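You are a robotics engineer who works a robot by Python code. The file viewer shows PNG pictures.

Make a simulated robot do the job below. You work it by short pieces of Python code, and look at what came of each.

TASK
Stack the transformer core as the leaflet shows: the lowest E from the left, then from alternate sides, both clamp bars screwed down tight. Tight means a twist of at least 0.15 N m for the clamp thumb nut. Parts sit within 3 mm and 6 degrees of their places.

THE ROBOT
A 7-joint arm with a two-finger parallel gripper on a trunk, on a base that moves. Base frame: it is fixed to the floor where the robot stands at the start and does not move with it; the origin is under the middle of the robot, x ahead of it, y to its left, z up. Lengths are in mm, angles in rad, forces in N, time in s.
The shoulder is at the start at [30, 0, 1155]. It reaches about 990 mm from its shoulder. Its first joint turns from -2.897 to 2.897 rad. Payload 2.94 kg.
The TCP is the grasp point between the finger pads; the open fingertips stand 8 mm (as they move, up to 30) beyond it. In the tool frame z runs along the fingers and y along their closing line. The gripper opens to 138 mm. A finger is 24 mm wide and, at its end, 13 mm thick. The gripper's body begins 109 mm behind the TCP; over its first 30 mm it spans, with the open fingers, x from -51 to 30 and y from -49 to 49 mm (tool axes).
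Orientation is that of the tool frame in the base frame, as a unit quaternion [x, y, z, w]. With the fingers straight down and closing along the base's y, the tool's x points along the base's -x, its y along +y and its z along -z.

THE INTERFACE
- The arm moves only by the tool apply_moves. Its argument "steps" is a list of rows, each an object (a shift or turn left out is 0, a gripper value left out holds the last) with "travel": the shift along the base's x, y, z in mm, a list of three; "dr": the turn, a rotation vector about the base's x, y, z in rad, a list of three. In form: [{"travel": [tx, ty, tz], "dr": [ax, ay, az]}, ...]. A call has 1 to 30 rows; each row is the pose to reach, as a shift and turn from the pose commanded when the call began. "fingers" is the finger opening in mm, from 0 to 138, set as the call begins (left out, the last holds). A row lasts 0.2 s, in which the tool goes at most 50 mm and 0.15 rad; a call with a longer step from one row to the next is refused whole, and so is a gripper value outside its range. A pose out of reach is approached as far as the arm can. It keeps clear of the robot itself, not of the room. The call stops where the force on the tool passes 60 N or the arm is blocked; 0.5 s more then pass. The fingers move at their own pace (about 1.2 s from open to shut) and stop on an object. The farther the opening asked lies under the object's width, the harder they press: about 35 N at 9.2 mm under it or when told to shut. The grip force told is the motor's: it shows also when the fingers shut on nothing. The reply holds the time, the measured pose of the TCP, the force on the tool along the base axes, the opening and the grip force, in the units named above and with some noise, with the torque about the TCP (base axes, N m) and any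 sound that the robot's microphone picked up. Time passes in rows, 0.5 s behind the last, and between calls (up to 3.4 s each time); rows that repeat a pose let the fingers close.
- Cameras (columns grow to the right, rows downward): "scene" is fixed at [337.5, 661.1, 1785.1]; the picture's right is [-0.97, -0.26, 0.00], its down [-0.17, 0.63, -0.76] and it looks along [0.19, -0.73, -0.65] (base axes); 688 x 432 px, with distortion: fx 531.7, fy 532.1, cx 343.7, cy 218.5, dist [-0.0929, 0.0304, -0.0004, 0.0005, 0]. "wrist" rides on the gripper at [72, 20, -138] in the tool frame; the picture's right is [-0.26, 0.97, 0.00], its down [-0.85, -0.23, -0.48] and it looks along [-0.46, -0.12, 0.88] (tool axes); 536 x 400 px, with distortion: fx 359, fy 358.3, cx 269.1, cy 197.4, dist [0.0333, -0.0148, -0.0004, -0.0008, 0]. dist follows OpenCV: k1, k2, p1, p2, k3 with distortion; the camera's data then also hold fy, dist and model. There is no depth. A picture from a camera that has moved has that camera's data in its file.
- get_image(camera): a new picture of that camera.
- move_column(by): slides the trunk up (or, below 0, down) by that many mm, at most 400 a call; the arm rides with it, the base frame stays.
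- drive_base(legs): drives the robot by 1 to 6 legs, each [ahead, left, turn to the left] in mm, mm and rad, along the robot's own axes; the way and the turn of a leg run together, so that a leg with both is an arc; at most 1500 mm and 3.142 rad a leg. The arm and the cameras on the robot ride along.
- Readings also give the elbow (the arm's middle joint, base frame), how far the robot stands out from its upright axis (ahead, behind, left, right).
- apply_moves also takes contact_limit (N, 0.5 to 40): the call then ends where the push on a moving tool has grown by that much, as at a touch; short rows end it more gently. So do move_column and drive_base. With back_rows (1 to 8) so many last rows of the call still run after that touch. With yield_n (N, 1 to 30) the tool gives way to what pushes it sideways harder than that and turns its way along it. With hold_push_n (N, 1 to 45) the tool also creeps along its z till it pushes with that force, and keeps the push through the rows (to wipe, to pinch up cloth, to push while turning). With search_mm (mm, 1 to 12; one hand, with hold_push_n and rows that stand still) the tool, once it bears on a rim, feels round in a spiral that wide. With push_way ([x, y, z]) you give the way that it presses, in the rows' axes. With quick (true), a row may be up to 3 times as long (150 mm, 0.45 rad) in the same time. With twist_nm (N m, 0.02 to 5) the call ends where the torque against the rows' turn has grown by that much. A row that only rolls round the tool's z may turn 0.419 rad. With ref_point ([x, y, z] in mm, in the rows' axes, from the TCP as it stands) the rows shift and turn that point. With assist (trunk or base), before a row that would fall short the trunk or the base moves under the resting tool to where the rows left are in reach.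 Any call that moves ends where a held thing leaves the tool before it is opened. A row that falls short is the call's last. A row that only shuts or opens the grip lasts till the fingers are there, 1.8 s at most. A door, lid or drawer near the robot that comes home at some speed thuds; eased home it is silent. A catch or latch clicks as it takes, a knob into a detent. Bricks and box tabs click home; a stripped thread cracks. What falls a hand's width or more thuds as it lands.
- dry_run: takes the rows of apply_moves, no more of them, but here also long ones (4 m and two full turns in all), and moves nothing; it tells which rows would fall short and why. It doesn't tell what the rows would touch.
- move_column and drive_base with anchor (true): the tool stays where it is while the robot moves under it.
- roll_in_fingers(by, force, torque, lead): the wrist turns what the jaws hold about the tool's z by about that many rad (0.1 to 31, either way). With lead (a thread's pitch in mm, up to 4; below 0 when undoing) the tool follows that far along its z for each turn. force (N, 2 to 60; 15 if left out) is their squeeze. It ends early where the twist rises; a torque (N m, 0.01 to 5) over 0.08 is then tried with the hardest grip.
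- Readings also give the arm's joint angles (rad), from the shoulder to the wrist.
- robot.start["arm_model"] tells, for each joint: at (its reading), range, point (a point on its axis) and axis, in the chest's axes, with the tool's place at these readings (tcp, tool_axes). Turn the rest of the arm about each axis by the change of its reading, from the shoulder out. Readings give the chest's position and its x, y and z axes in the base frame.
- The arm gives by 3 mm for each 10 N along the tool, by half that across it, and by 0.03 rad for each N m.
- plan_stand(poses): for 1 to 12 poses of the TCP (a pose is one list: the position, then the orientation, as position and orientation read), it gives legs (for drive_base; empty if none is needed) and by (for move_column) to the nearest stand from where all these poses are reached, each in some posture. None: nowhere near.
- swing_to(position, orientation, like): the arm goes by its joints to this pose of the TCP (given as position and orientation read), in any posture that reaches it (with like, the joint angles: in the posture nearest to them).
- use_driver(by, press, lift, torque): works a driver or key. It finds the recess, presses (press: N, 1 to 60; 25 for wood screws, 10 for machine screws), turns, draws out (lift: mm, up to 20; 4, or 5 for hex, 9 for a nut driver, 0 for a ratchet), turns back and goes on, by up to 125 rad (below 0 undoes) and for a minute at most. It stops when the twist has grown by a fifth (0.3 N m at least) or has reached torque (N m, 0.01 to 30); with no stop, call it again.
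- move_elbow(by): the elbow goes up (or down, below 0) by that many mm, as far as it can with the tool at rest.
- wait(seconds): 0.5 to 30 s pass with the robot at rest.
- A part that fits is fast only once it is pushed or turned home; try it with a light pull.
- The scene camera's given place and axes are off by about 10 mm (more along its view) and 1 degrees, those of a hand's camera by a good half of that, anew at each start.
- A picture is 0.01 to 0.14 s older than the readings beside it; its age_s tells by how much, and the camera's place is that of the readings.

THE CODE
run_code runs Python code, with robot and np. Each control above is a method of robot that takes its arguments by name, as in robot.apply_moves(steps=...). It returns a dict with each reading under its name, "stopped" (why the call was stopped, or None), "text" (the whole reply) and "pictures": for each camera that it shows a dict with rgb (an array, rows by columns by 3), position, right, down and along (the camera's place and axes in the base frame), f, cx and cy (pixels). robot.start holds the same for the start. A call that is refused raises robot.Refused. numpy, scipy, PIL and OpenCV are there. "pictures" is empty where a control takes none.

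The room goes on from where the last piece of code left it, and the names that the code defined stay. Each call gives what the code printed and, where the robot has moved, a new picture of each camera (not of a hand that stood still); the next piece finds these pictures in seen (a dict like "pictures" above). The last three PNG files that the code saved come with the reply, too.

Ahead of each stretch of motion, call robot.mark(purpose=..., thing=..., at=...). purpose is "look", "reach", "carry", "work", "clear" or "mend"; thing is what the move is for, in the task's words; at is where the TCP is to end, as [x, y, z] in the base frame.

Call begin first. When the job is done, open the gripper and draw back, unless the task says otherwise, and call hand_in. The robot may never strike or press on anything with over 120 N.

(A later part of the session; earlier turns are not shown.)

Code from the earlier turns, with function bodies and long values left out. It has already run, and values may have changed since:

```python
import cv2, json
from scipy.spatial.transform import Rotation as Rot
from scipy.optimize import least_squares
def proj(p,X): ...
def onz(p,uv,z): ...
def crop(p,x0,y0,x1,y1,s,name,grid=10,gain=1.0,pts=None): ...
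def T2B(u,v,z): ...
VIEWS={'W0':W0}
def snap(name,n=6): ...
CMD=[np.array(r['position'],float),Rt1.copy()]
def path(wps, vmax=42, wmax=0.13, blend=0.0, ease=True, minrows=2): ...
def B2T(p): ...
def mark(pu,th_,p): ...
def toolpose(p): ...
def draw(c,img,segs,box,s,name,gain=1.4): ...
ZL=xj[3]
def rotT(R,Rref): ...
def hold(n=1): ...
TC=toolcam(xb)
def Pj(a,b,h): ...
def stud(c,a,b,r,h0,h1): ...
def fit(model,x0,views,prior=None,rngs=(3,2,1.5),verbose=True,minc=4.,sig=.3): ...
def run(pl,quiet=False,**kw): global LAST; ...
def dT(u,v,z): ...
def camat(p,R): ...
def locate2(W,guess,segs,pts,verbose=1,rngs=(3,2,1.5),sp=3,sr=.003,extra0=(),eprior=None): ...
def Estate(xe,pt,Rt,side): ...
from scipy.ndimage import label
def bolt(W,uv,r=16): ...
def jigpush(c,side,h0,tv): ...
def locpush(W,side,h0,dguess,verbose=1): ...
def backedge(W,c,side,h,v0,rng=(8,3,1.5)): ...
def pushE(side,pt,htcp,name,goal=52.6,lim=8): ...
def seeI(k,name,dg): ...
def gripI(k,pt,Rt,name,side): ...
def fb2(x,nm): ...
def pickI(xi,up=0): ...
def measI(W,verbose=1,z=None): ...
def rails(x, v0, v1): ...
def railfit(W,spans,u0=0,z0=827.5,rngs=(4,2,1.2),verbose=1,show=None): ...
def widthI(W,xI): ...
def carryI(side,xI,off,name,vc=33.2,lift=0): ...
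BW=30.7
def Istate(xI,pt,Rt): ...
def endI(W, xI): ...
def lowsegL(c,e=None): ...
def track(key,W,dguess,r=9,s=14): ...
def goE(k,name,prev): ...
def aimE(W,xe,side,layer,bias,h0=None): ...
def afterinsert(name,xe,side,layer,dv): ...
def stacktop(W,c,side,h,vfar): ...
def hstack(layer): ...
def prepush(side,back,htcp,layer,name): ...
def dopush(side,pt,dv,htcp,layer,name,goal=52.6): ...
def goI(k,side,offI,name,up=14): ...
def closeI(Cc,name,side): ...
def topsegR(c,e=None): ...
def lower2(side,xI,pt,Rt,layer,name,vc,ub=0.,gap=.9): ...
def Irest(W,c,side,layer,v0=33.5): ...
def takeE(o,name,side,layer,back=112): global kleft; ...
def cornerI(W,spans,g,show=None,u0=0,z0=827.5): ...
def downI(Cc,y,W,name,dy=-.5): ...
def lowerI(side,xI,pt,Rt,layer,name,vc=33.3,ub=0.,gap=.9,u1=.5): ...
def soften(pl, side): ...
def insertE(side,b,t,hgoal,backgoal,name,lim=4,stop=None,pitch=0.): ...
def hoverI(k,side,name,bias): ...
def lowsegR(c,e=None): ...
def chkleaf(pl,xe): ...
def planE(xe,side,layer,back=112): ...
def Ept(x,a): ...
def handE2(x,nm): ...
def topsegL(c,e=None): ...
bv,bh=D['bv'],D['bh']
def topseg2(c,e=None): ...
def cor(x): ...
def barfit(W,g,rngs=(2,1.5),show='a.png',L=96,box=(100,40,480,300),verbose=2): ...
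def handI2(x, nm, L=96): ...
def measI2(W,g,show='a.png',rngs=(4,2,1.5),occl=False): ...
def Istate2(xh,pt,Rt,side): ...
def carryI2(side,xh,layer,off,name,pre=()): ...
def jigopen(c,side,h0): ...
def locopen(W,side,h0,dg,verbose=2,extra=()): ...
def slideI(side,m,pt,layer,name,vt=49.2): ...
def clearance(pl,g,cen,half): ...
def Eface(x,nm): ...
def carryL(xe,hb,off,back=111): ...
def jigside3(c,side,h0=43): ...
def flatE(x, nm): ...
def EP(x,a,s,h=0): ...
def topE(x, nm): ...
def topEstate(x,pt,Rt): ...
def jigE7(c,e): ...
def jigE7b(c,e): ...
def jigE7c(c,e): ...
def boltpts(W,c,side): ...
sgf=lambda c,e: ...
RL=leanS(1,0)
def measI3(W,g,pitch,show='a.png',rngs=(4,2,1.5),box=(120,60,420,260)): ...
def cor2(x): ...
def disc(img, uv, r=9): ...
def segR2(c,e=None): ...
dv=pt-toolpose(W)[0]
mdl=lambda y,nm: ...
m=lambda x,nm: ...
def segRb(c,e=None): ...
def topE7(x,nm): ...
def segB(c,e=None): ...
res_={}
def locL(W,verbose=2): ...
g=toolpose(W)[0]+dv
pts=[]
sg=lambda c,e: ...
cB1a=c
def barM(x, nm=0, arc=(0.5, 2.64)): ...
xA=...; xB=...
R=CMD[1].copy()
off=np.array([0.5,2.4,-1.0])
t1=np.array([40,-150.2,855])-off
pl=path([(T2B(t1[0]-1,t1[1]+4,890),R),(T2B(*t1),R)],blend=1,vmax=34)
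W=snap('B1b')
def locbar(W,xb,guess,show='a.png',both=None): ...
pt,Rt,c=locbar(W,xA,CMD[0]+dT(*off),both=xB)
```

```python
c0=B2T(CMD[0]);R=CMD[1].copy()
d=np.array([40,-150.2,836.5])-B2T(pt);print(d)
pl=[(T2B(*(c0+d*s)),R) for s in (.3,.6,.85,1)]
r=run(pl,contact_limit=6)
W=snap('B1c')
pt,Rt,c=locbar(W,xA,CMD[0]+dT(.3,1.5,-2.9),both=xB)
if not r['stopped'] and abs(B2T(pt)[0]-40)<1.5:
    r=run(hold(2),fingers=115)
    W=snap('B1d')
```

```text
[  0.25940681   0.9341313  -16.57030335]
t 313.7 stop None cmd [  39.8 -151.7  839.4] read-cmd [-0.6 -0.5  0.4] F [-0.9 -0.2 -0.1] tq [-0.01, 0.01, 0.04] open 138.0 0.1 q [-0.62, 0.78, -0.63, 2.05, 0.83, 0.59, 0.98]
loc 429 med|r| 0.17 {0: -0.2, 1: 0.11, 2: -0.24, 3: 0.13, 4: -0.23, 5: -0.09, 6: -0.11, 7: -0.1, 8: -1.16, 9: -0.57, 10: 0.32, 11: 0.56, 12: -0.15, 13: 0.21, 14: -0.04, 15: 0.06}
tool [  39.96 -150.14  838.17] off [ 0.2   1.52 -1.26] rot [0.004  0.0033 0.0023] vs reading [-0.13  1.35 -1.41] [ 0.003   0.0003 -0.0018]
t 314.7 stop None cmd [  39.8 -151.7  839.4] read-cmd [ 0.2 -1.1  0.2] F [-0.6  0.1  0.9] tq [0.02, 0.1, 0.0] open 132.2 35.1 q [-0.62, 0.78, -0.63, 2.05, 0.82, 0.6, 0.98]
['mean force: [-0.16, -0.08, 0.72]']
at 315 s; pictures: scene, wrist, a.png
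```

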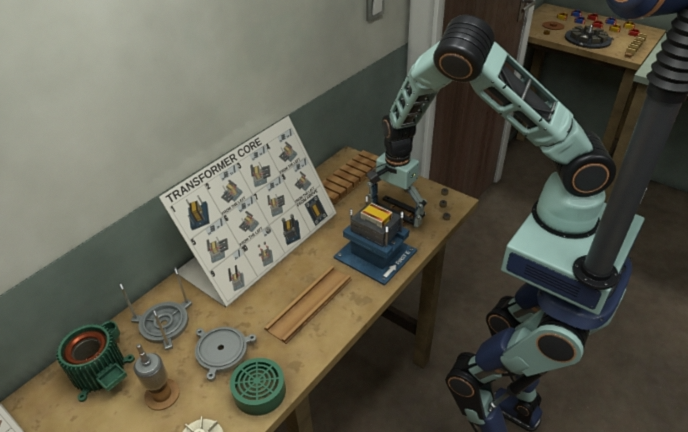

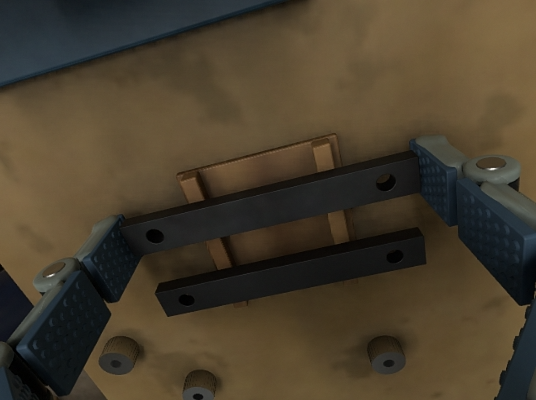

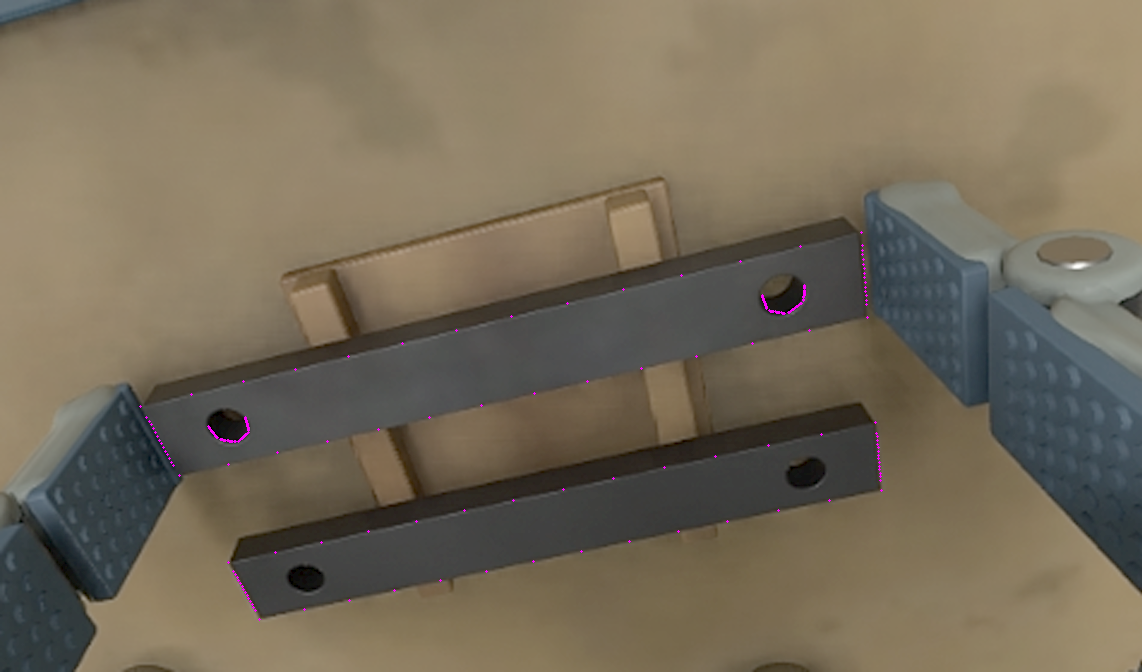

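```python
W=VIEWS['B1d']
def handB(x,nm=0):
    # top centre x,y,z in tool; yaw, roll about long axis, pitch ; w, r
    R=Rot.from_rotvec([x[5],x[4],x[3]]).as_matrix();P=lambda a,b,d=0:np.array(x[:3])+R@np.array([a,b,d]);w=8.15;l=66
    S=[(P(-w,-l),P(-w,l),.08,.92),(P(w,-l),P(w,l),.08,.92),(P(w,-l,x[7]),P(w,l,x[7]),.08,.92)]
    for b in(-52,52):
        th=np.linspace(np.pi/2-.2,1.5*np.pi+.2,9)
        for t0,t1 in zip(th[:-1],th[1:]):
            k=1.01*x[6];S.append((P(k*np.cos(t0),b+k*np.sin(t0)),P(k*np.cos(t1),b+k*np.sin(t1)),.2,.8))
    return S
def measB(W,x0,show='a.png',rngs=(3,1.5,1.2)):
    x=fit(handB,x0,[('h',TC,W['f32'])],rngs=rngs,verbose=2,minc=1.5,prior=lambda x:np.r_[(x[4]-x0[4])/.01,(x[5]-x0[5])/.004,(x[1]-x0[1])/2])
    print('bar in hand',x.round(3))
    if show: draw(TC,W['rgb'],handB(x),(70,110,490,310),2.8,show,gain=2.2)
    return x
xh=measB(W,np.array([0,0,2.6,0,0,0,3.8,6.5]))
crop(W,370,120,490,230,9,'b.png',gain=2);crop(W,70,190,190,310,9,'c.png',gain=2.2)
```

```text
h 336 med|r| 0.07 {0: -0.02, 1: 0.02, 2: 0.0, 3: -0.12, 4: -0.14, 5: 1.17, 6: -0.62, 7: -0.93, 9: -0.06, 10: -0.36, 11: 0.24, 12: -0.01, 13: -0.12, 14: -0.03, 15: 0.07, 16: 0.02, 17: 0.06, 18: 0.16}
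bar in hand [ 2.173e+00 -1.041e+00 -9.290e-01  1.200e-02 -5.000e-03 -2.000e-03
  3.816e+00  7.266e+00]
at 315 s; pictures: a.png, b.png, c.png
```

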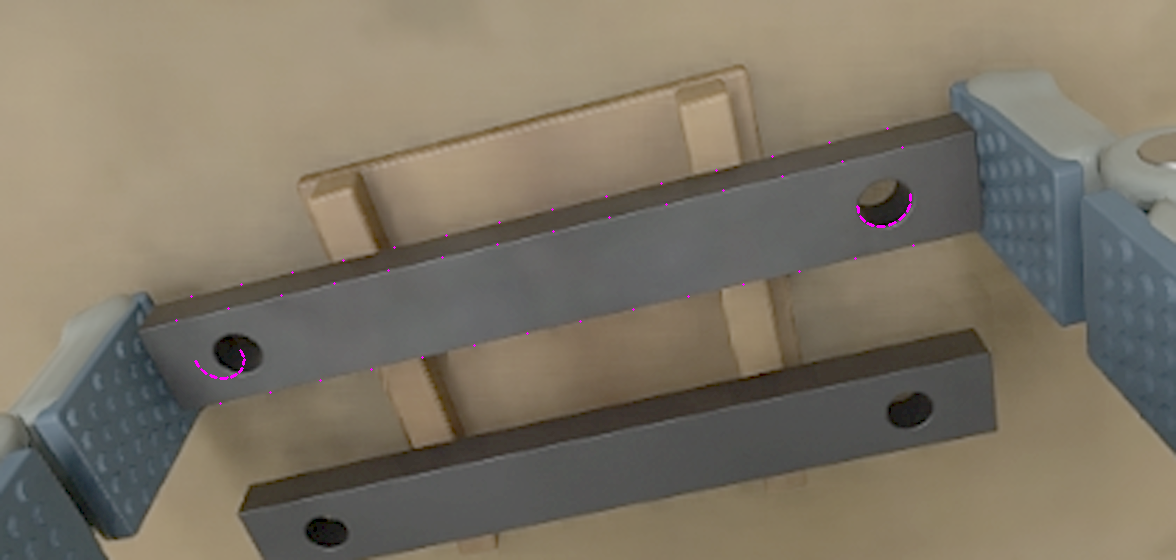

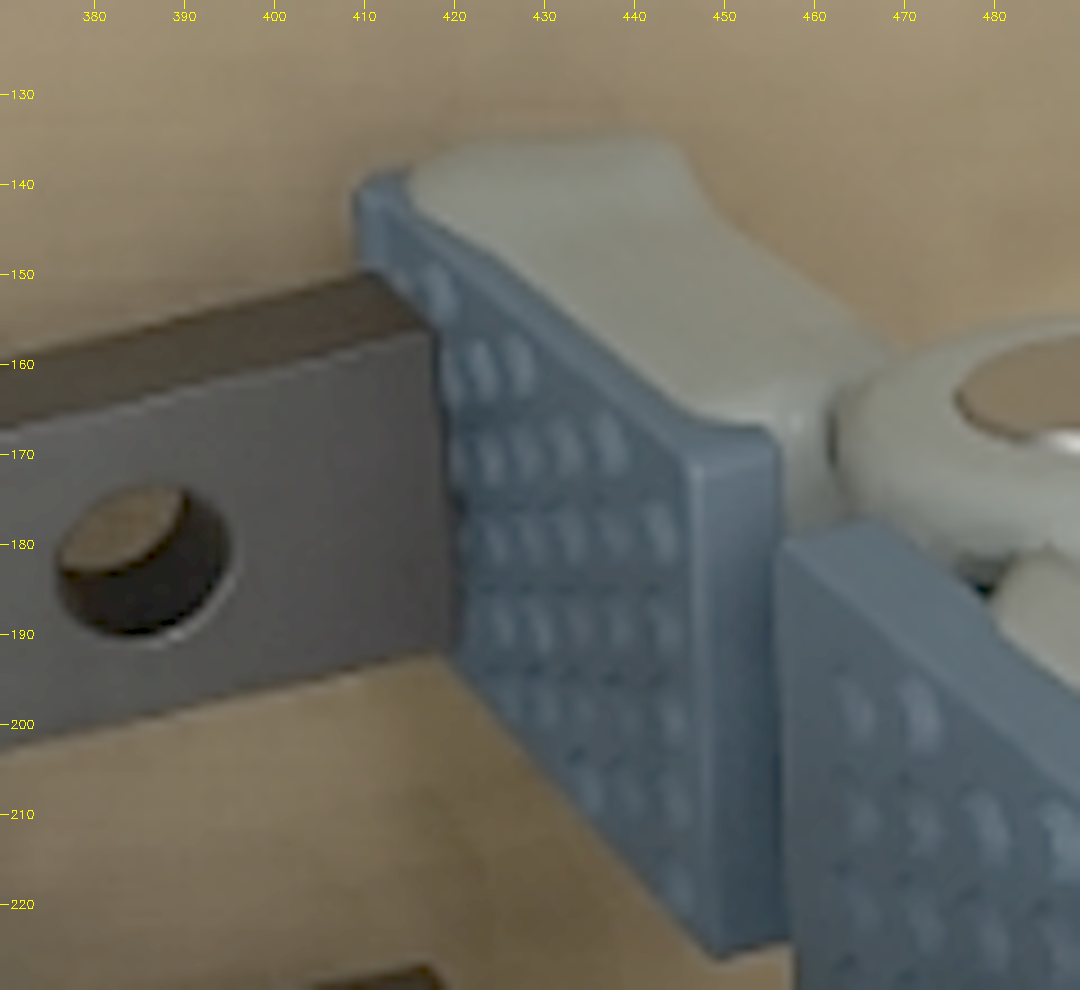

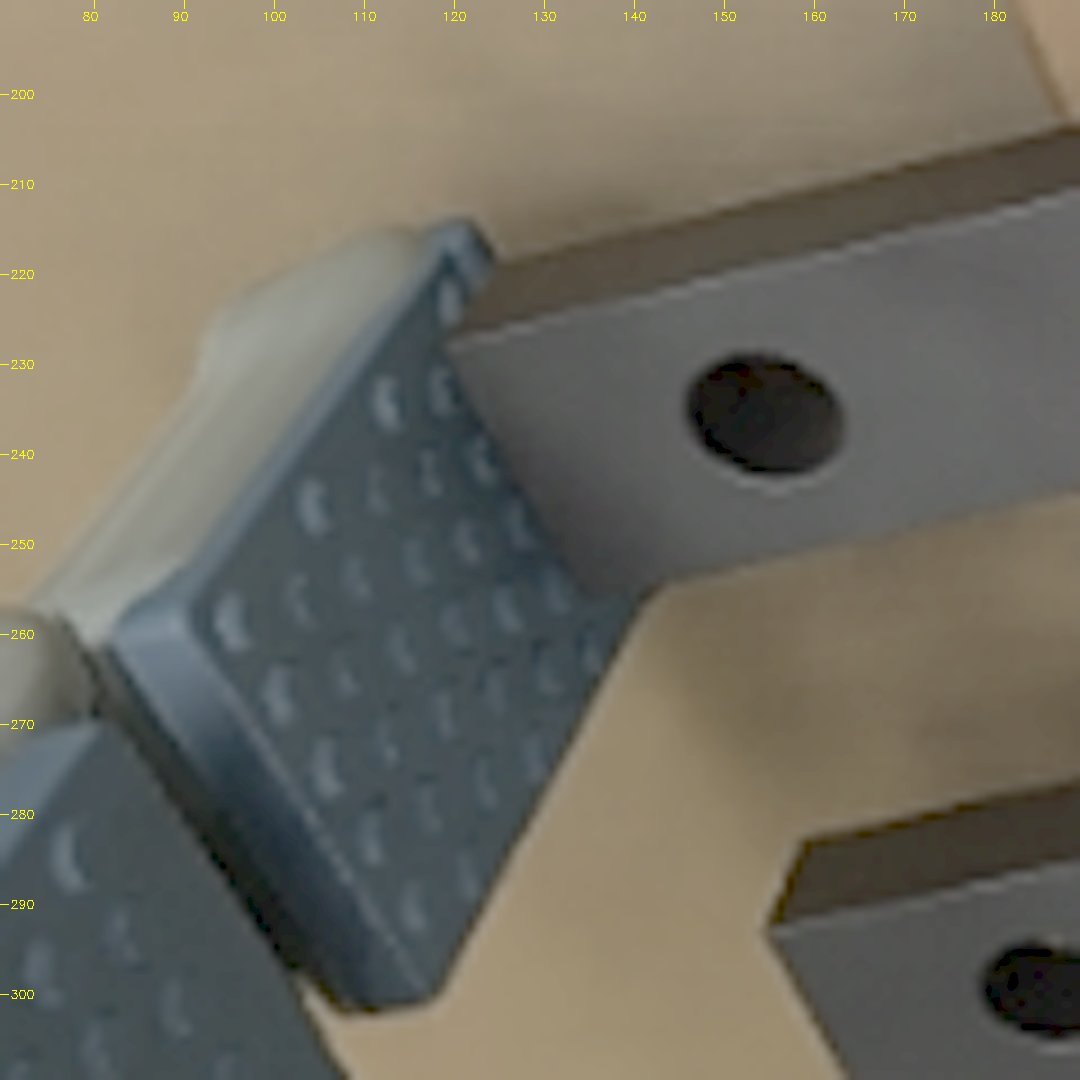

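```python
def handB(x,nm=0):
    R=Rot.from_rotvec([x[5],x[4],x[3]]).as_matrix();P=lambda a,b,d=0:np.array(x[:3])+R@np.array([a,b,d]);w=x[8]/2;l=66
    S=[(P(-w,-l),P(-w,l),.08,.92),(P(w,-l),P(w,l),.08,.92),(P(w,-l,x[7]),P(w,l,x[7]),.08,.92)]
    for b in(-52,52):
        th=np.linspace(0,2*np.pi,13)
        for t0,t1 in zip(th[:-1],th[1:]):
            k=1.02*x[6];S.append((P(k*np.cos(t0),b+k*np.sin(t0)),P(k*np.cos(t1),b+k*np.sin(t1)),.2,.8))
    return S
def holes0(uvn,uvf):
    def f(x):
        R=Rot.from_rotvec([0,0,x[3]]).as_matrix();return (proj(TC,[x[:3]+R@np.array([0,b,0]) for b in(-52,52)])-np.array([uvn,uvf])).ravel()
    o=least_squares(f,[0,0,2,0]);return o.x
def measB(W,x0,show='a.png',rngs=(1.5,1.2)):
    x=fit(handB,x0,[('h',TC,W['f32'])],rngs=rngs,verbose=1,minc=1.5,prior=lambda x:np.r_[(x[4]-x0[4])/.01,(x[5]-x0[5])/.004])
    print('bar in hand',x.round(3))
    if show: draw(TC,W['rgb'],handB(x),(70,110,490,310),2.8,show,gain=2.2)
    return x
x0=holes0((154.6,235.6),(385.3,181.7));print(x0)
xh=measB(W,np.r_[x0,0,0,3.8,6.8,16.4])
```

```text
[-0.03710423 -0.03317935  3.29876781  0.01308799]
h 348 med|r| 0.07 
bar in hand [-1.5200e-01 -1.2900e-01  3.1660e+00  1.2000e-02 -0.0000e+00 -2.0000e-03
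  3.9170e+00  7.3950e+00  1.6865e+01]
at 315 s; pictures: a.png
```

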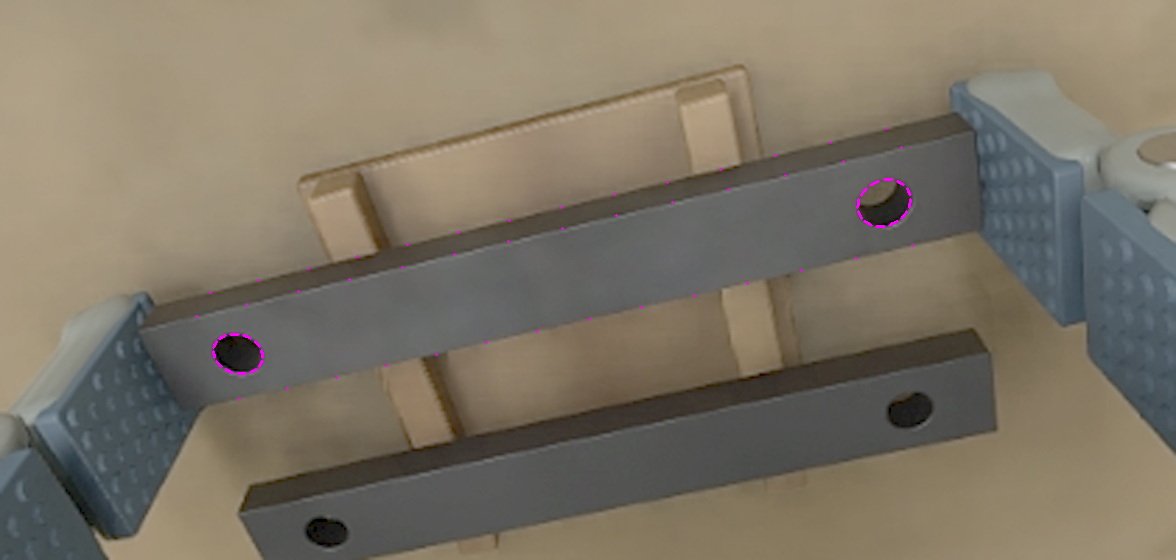

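```python
xhA=xh.copy();R=CMD[1].copy();c0=B2T(CMD[0])
mark('carry','first clamp bar',Pj(0,-32,53))
pl=path([(T2B(c0[0]-1,c0[1]+1,c0[2]+14),R),(T2B(c0[0]-5,c0[1]+8,c0[2]+36),R)],blend=1,vmax=12)
r=run(pl)
W=snap('B1e');xh=measB(W,xhA)
```

```text
t 316.2 stop None cmd [  34.8 -143.7  875.4] read-cmd [ 0.2  1.8 -0.7] F [ 0.1  0.2 -1. ] tq [-0.02, 0.02, 0.04] open 132.2 34.9 q [-0.72, 0.7, -0.72, 2.07, 0.77, 0.66, 1.05]
h 346 med|r| 0.08 
bar in hand [-5.2000e-02 -5.9000e-02  3.0400e+00  1.1000e-02  1.0000e-03 -5.0000e-03
  3.8730e+00  7.3370e+00  1.6818e+01]
at 316 s; pictures: scene, wrist, a.png
```

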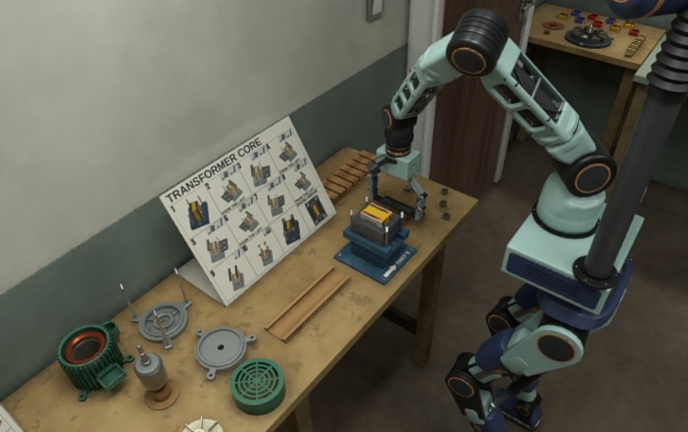

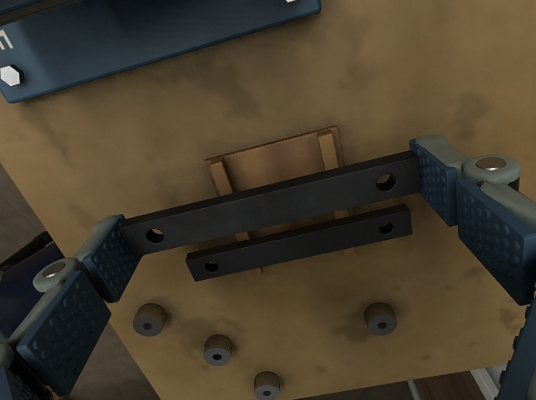

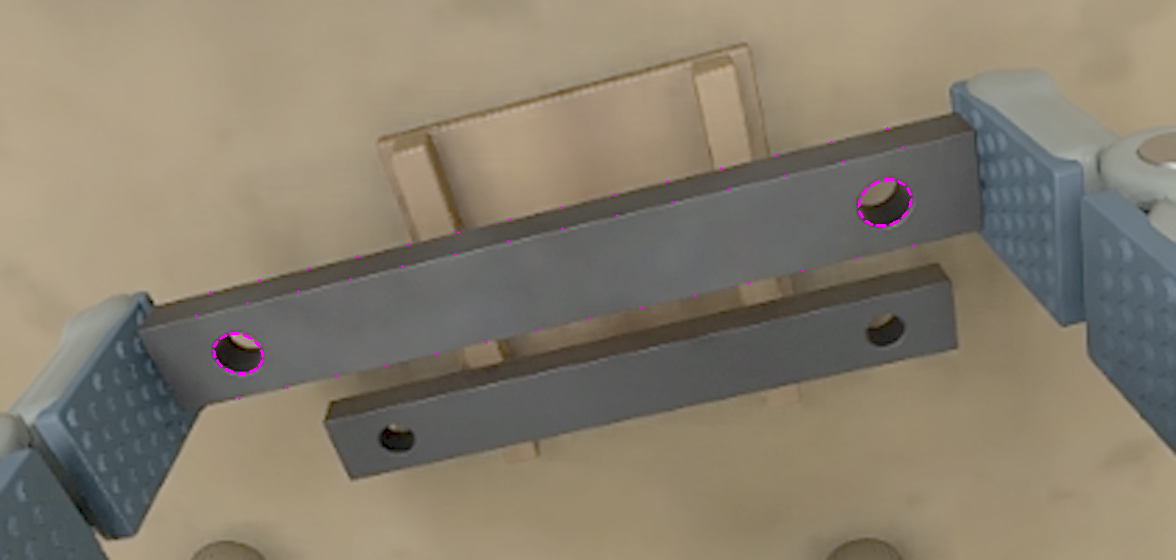

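```python
Rb=Rot.from_rotvec([xh[5]*.5,0,xh[3]]).as_matrix()
Rtg=Rot.from_rotvec(-dT(0.002,0.003,0.002)).as_matrix()@RL@Rb.T
print(rotT(Rtg,CMD[1]))
off=np.array([0.8,1.8,-1.0])
tg=np.array([0,-32.2,982.5])-off
R=CMD[1].copy()
pl=path([(T2B(22,-118,930),R),(T2B(7,-80,978),Rtg),(T2B(tg[0]+.5,tg[1]-10,992),Rtg),(T2B(tg[0],tg[1],988),Rtg),(T2B(*tg),Rtg)],blend=1,vmax=16)
print(np.array([B2T(p[0]) for p in pl]).round(1))
r=run(pl)
W=snap('B1f');xh=measB(W,xhA,show=None)
crop(W,20,0,500,320,2.4,'b.png',gain=1.5,grid=20)
```

```text
[-0.002  -0.0006  0.0061]
[[ 3.320e+01 -1.410e+02  8.828e+02]
 [ 3.040e+01 -1.358e+02  8.956e+02]
 [ 2.710e+01 -1.294e+02  9.095e+02]
 [ 2.380e+01 -1.222e+02  9.228e+02]
 [ 2.050e+01 -1.145e+02  9.358e+02]
 [ 1.710e+01 -1.060e+02  9.492e+02]
 [ 1.340e+01 -9.670e+01  9.620e+02]
 [ 9.500e+00 -8.650e+01  9.729e+02]
 [ 5.400e+00 -7.510e+01  9.810e+02]
 [ 2.200e+00 -6.080e+01  9.882e+02]
 [-1.000e-01 -4.570e+01  9.919e+02]
 [-8.000e-01 -3.420e+01  9.885e+02]
 [-8.000e-01 -3.400e+01  9.835e+02]]
t 319.2 stop None cmd [-8.000e-01 -3.400e+01  9.835e+02] read-cmd [-0.4  0.1  0.2] F [ 0.4  0.5 -0.9] tq [-0.02, -0.03, 0.02] open 132.2 34.8 q [-1.18, 0.49, -0.94, 2.04, 0.52, 0.87, 1.5]
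h 348 med|r| 0.1 
bar in hand [-9.9000e-02 -1.0900e-01  3.1180e+00  1.2000e-02  1.0000e-03 -4.0000e-03
  3.8770e+00  7.6500e+00  1.6801e+01]
at 319 s; pictures: scene, wrist, b.png
```

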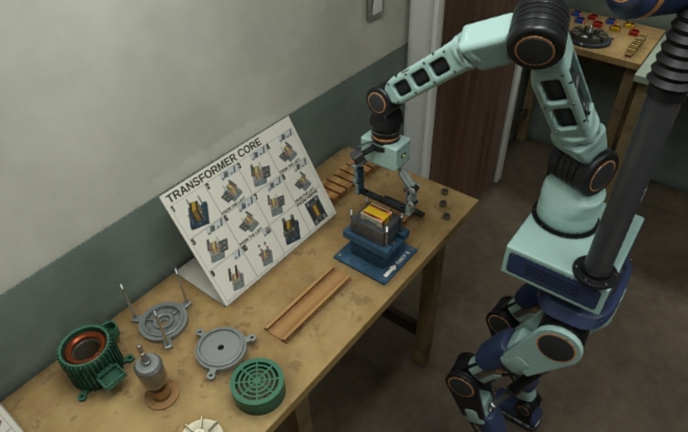

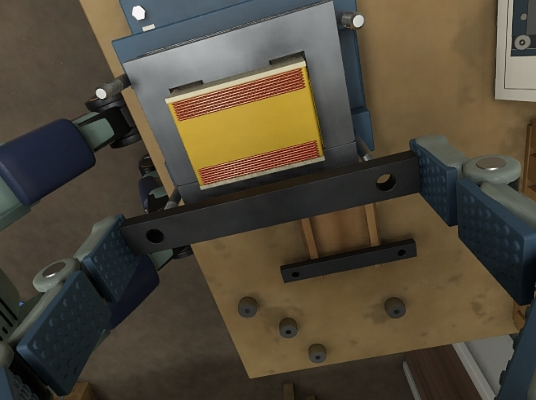

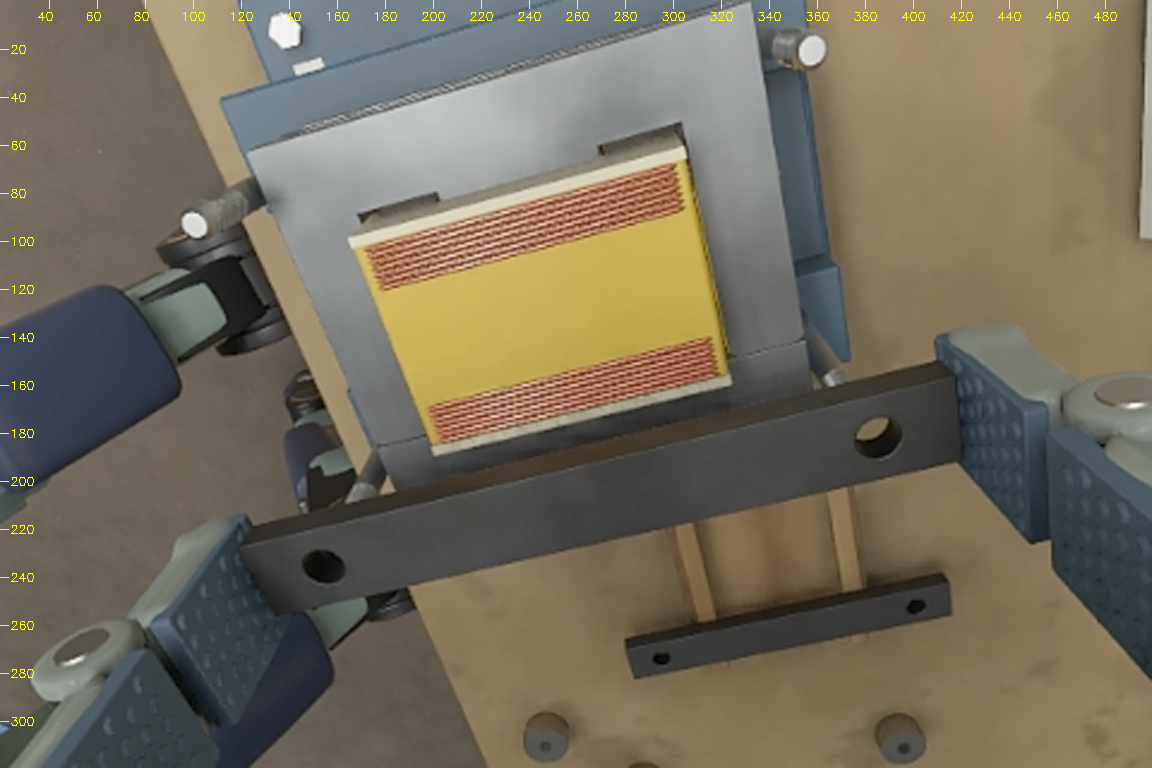

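```python
def segT(c,e=None):
    P=Pj;return [(P(-BW,-bv,bh),P(BW,-bv,bh),.03,.97),(P(-BW,bv,bh),P(BW,bv,bh),.03,.97),(P(65.7,-24,0),P(65.7,-45,0),0,1),(P(65.7,-24,0),P(55,-24,0),0,1),(P(-65.7,49.5,0),P(20,49.5,0),0.02,1),(P(-65.7,49.5,0),P(-65.7,40,0),0.1,.9)]
def Bstate(xh,pt,Rt):
    R=Rot.from_rotvec([xh[5],xh[4],xh[3]]).as_matrix();f=lambda b:B2T(pt+Rt@(xh[:3]+R@np.array([0,b,7.0])))-[0,0,ZL]
    a,b=f(-52),f(52);print('hole bottoms near',a.round(2),'far',b.round(2));return a,b
def locT(W,guess,studs,segs=segT,bolts=(),show='a.png',box=(60,0,440,260)):
    c=camat(guess,toolpose(W)[1]);P=[]
    for a,b in studs:
        X=Pj(a,b,65.45);P.append((X,disc(W['f32'],proj(c,X)[0])))
    for a,b in bolts:
        X=Pj(a,b,-73.7);uv=bolt(W,proj(c,X)[0])
        if uv is not None:P.append((X,uv))
    print([p[1].round(1).tolist() for p in P])
    pt,Rt,c,e=locate2(W,guess,segs,P,2,rngs=(4,2,1.5),sp=3,sr=.004)
    return pt,Rt,c
W=VIEWS['B1f']
pt,Rt,c=locT(W,CMD[0]+dT(*off),[(-52,32),(52,32)],bolts=[(-68,63)])
Bstate(xh,pt,Rt)
draw(c,W['rgb'],segT(c)+stud(c,52,-32,2.92,30,65)+stud(c,-52,-32,2.92,30,65),(80,0,440,260),3.2,'a.png')
print(fit(topE7,[0,40.5,0],[('E',c,W['f32'])],rngs=(2,1.5),verbose=2,minc=3))
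```

```text
disc r 10.32
disc r 4.69
[[97.4, 88.1], [358.7, 20.2]]
loc 149 med|r| 0.53 {0: 0.07, 1: -1.18, 2: 0.32, 3: -1.27, 4: -0.41, 5: -0.07}
pts [[0.4, 0.9], [-0.1, -0.3]]
tool [  1.04 -31.59 980.53] off [ 1.84  2.41 -2.97] rot [0.0225 0.004  0.0206] vs reading [ 1.12  2.35 -1.75] [0.021  0.0011 0.0135]
hole bottoms near [-51.07 -32.39  69.46] far [ 52.91 -30.57  69.5 ]
E 106 med|r| 0.42 {0: 0.07, 1: 0.5, 2: -0.49, 4: -0.03, 5: -0.19, 6: -0.82}
[2.08448675e-01 4.01074332e+01 3.77872684e-03]
at 319 s; pictures: a.png
```

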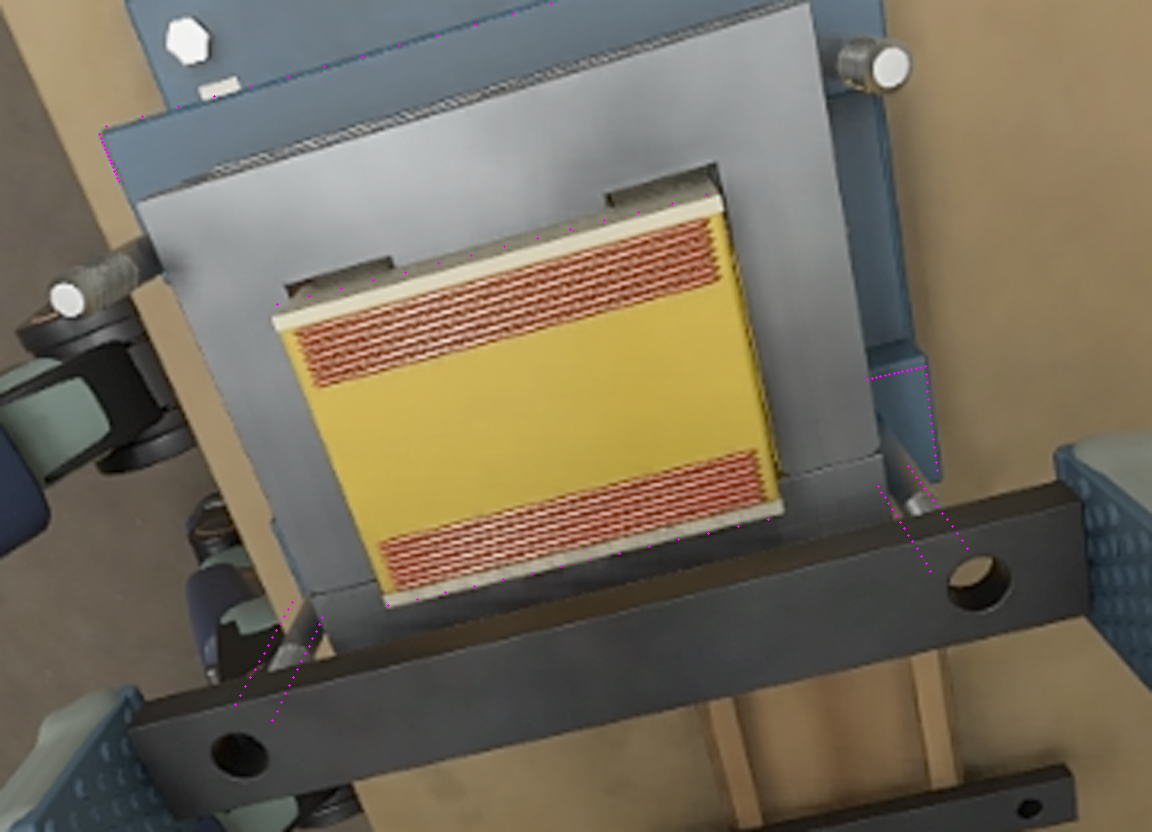

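```python
def spot(img,uv,r=10,fr=.55):
    x0,y0=max(0,int(round(uv[0]))-r),max(0,int(round(uv[1]))-r);s=cv2.resize(img[y0:y0+2*r+1,x0:x0+2*r+1].min(2).astype(np.float32),None,fx=5,fy=5,interpolation=cv2.INTER_CUBIC)
    b=cv2.GaussianBlur(s,(0,0),8);j,i=np.unravel_index(b.argmax(),b.shape);lo=np.percentile(s,50)
    lb,n=label(cv2.morphologyEx((s>lo+fr*(s[j,i]-lo)).astype(np.uint8),cv2.MORPH_OPEN,np.ones((9,9),np.uint8)));yy,xx=np.nonzero(lb==lb[j,i])
    print('spot r',round(np.sqrt(len(xx)/np.pi)/5,2),end='; ')
    return np.array([x0+(xx.mean()+.5)/5-.5,y0+(yy.mean()+.5)/5-.5])
def locT(W,guess,studs,segs=segT,bolts=()):
    c=camat(guess,toolpose(W)[1]);P=[]
    for a,b in studs:
        X=Pj(a,b,65.45);P.append((X,spot(W['f32'],proj(c,X)[0])))
    for a,b in bolts:
        X=Pj(a,b,-73.7);P.append((X,spot(W['f32'],proj(c,X)[0],12)))
    print([p[1].round(1).tolist() for p in P])
    pt,Rt,c,e=locate2(W,guess,segs,P,2,rngs=(2,1.5,1.2),sp=3,sr=.004)
    return pt,Rt,c
pt,Rt,c=locT(W,CMD[0]+dT(*off),[(-52,32),(52,32)],bolts=[(-68,63)])
Bstate(xh,pt,Rt)
draw(c,W['rgb'],segT(c)+stud(c,52,-32,2.92,30,65)+stud(c,-52,-32,2.92,30,65),(80,0,440,260),3.2,'a.png')
print(fit(topE7,[0,40.5,0],[('E',c,W['f32'])],rngs=(2,1.5),verbose=2,minc=3))
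```

```text
spot r 5.04; spot r 5.55; spot r 6.61; [[100.6, 93.2], [358.0, 20.3], [138.1, 12.3]]
loc 172 med|r| 0.28 {0: 0.25, 1: -0.17, 2: 0.45, 3: -0.38, 4: -0.38, 5: -0.27}
pts [[0.7, 0.3], [-0.2, 0.4], [0.1, 0.5]]
tool [ 4.0000e-02 -3.0140e+01  9.8287e+02] off [ 0.84  3.86 -0.63] rot [0.0039 0.0042 0.0033] vs reading [0.12 3.8  0.59] [ 0.0024  0.0013 -0.0038]
hole bottoms near [-52.08 -30.24  71.82] far [ 51.92 -30.2   71.82]
E 122 med|r| 0.14 {0: -0.06, 1: 0.07, 2: -0.03, 3: 0.8, 4: -0.65, 5: 1.09, 6: 0.14}
[-2.29956683e-01  3.99499111e+01  5.21495239e-03]
at 319 s; pictures: a.png
```

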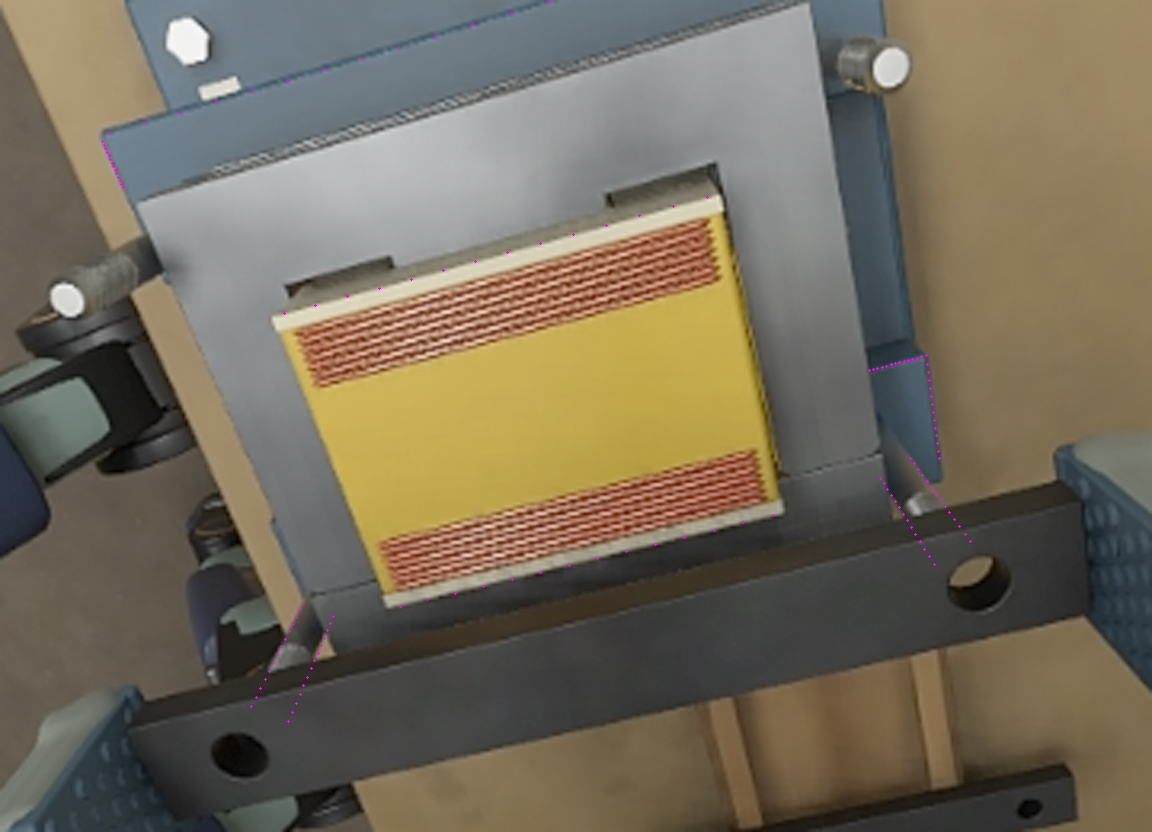

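```python
c0=B2T(CMD[0]);R=CMD[1].copy()
wp=[(0,-1.2,-1),(0,-1.7,-2.5),(0,-1.7,-5),(0,-1.7,-8),(0,-1.7,-12),(0,-1.7,-16.5),(0,-1.7,-21),(0,-1.7,-25),(0,-1.7,-28),(0,-1.7,-30),(0,-1.7,-31)]
pl=[(T2B(*(c0+np.array(w))),R) for w in wp]
r=run(pl,contact_limit=5)
W=snap('B1g');xh=measB(W,xhA,show=None)
pt,Rt,c=locT(W,toolpose(W)[0]+dT(.5,2.8,-.5),[(-52,32)])
Bstate(xh,pt,Rt)
crop(W,60,40,480,300,2.8,'b.png',gain=1.6,grid=20)
```

```text
t 321.5 stop stopped in row 9: the force on the tool changed by as much as was asked; the commanded pose now lies on the row's line, as far along as the tool got cmd [ -2.6 -35.1 962.3] read-cmd [0.7 0.5 0.1] F [0.6 0.4 0.5] tq [0.06, 0.09, -0.05] open 132.2 34.7 q [-1.14, 0.52, -0.9, 2.06, 0.57, 0.82, 1.46]
["stopped in row 9: the force on the tool changed by as much as was asked; the commanded pose now lies on the row's line, as far along as the tool got"]
h 246 med|r| 0.11 
bar in hand [-4.2000e-01 -2.8100e-01  3.6410e+00  1.2000e-02  1.0000e-03 -3.0000e-03
  3.9260e+00  7.5990e+00  1.6861e+01]
spot r 5.81; [[73.0, 100.0]]
loc 181 med|r| 0.06 {0: 0.02, 1: -0.05, 2: 0.35, 3: -0.72, 4: -0.02, 5: -0.03}
pts [[0.2, 0.5]]
tool [ 3.0000e-02 -3.2380e+01  9.6099e+02] off [ 2.59  2.67 -1.33] rot [0.005  0.0079 0.0042] vs reading [ 1.87  2.61 -0.11] [ 0.0015  0.0015 -0.0015]
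hole bottoms near [-52.3  -32.86  49.63] far [ 51.7  -32.68  49.21]
at 322 s; pictures: scene, wrist, b.png
```

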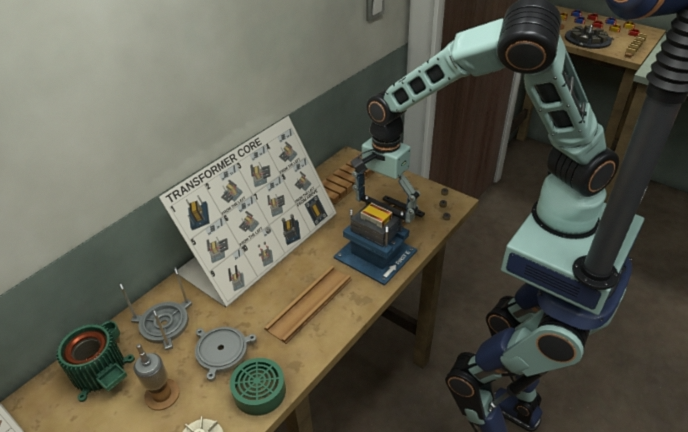

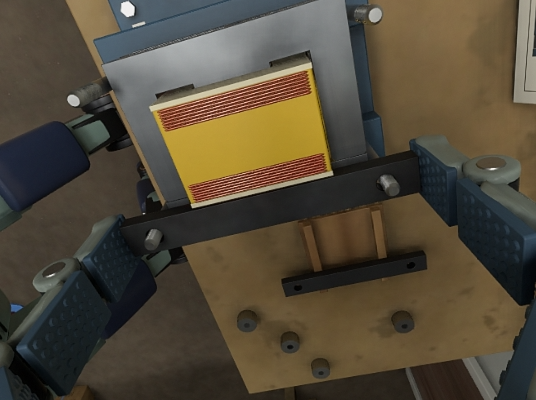

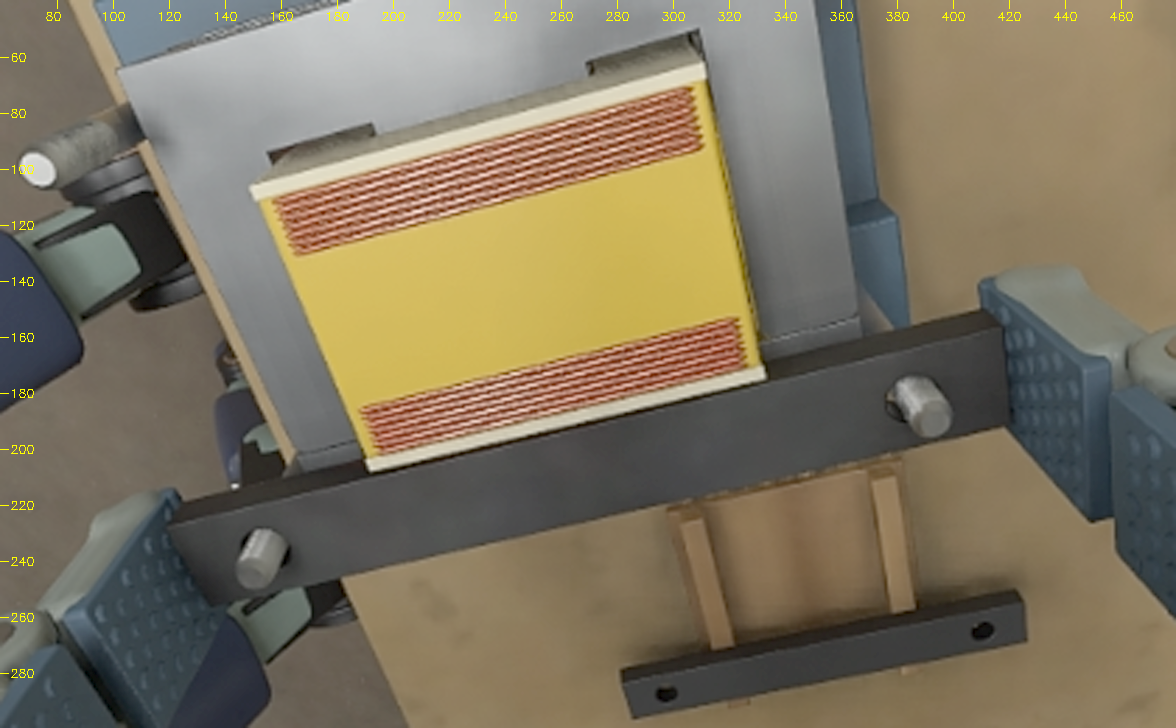

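```python
c0=B2T(CMD[0]);R=CMD[1].copy()
wp=[(.3,.8,.3),(.4,1.0,-1.5),(.4,1.0,-4),(.4,1.0,-6.5),(.4,1.0,-8.5),(.4,1.0,-10)]
pl=[(T2B(*(c0+np.array(w))),R) for w in wp]
r=run(pl,contact_limit=5)
W=snap('B1h')
pt,Rt,c=locT(W,toolpose(W)[0]+dT(1.5,2.6,-.5),[(-52,32)])
Bstate(xhA,pt,Rt)
crop(W,60,40,480,300,2.8,'b.png',gain=1.6,grid=20)
```

```text
t 322.8 stop stopped in row 4: the force on the tool changed by as much as was asked; the commanded pose now lies on the row's line, as far along as the tool got cmd [ -1.8 -34.2 963.6] read-cmd [ 1.8 -0.2 -1. ] F [1.3 0.3 1.3] tq [0.04, 0.05, -0.01] open 132.2 35.2 q [-1.13, 0.53, -0.89, 2.06, 0.57, 0.82, 1.46]
["stopped in row 4: the force on the tool changed by as much as was asked; the commanded pose now lies on the row's line, as far along as the tool got"]
spot r 5.78; [[70.8, 100.7]]
loc 180 med|r| 0.05 {0: 0.02, 1: -0.05, 2: 0.39, 3: -0.64, 4: -0.02, 5: -0.01}
pts [[0.3, 0.5]]
tool [ 9.100e-01 -3.233e+01  9.610e+02] off [ 2.66  1.87 -2.62] rot [0.0048 0.0083 0.0048] vs reading [ 1.95  1.81 -1.4 ] [ 0.0029  0.0027 -0.0001]
hole bottoms near [-51.28 -32.55  50.19] far [ 52.72 -32.36  49.63]
at 323 s; pictures: scene, wrist, b.png
```

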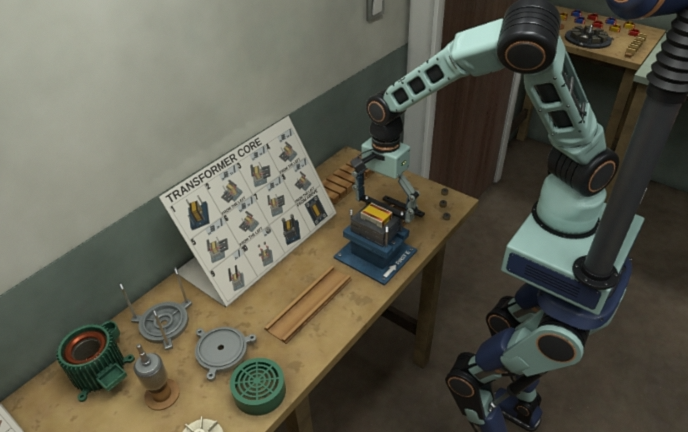

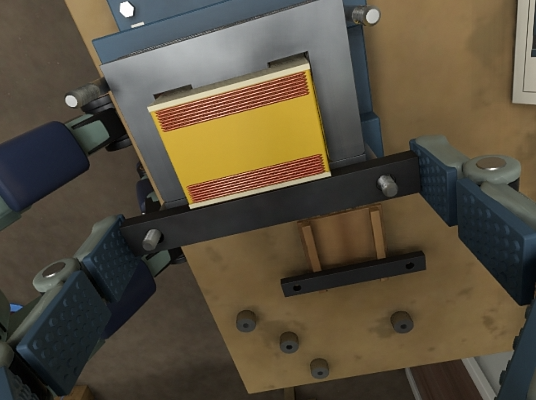

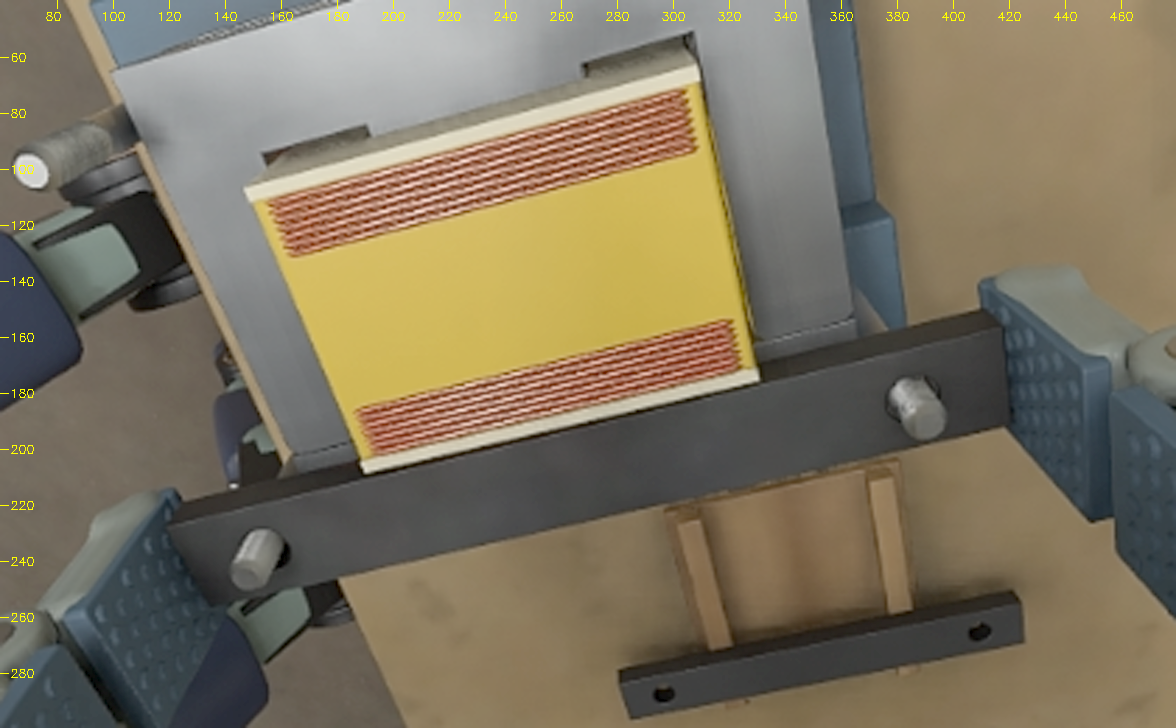

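```python
W=VIEWS['B1h'];cB1h=c
crop(W,135,220,175,255,24,'a.png',gain=1.8,grid=5,pts=proj(c,[Pj(-52,-32,65.45),Pj(-52,-32,56.7)]))
crop(W,365,165,405,200,24,'b.png',gain=1.8,grid=5,pts=proj(c,[Pj(52,-32,65.45),Pj(52,-32,56.7)]))
crop(VIEWS['I7q'],345,105,395,155,18,'c.png',gain=1.6,grid=5)
```

```text
at 323 s; pictures: a.png, b.png, c.png
```

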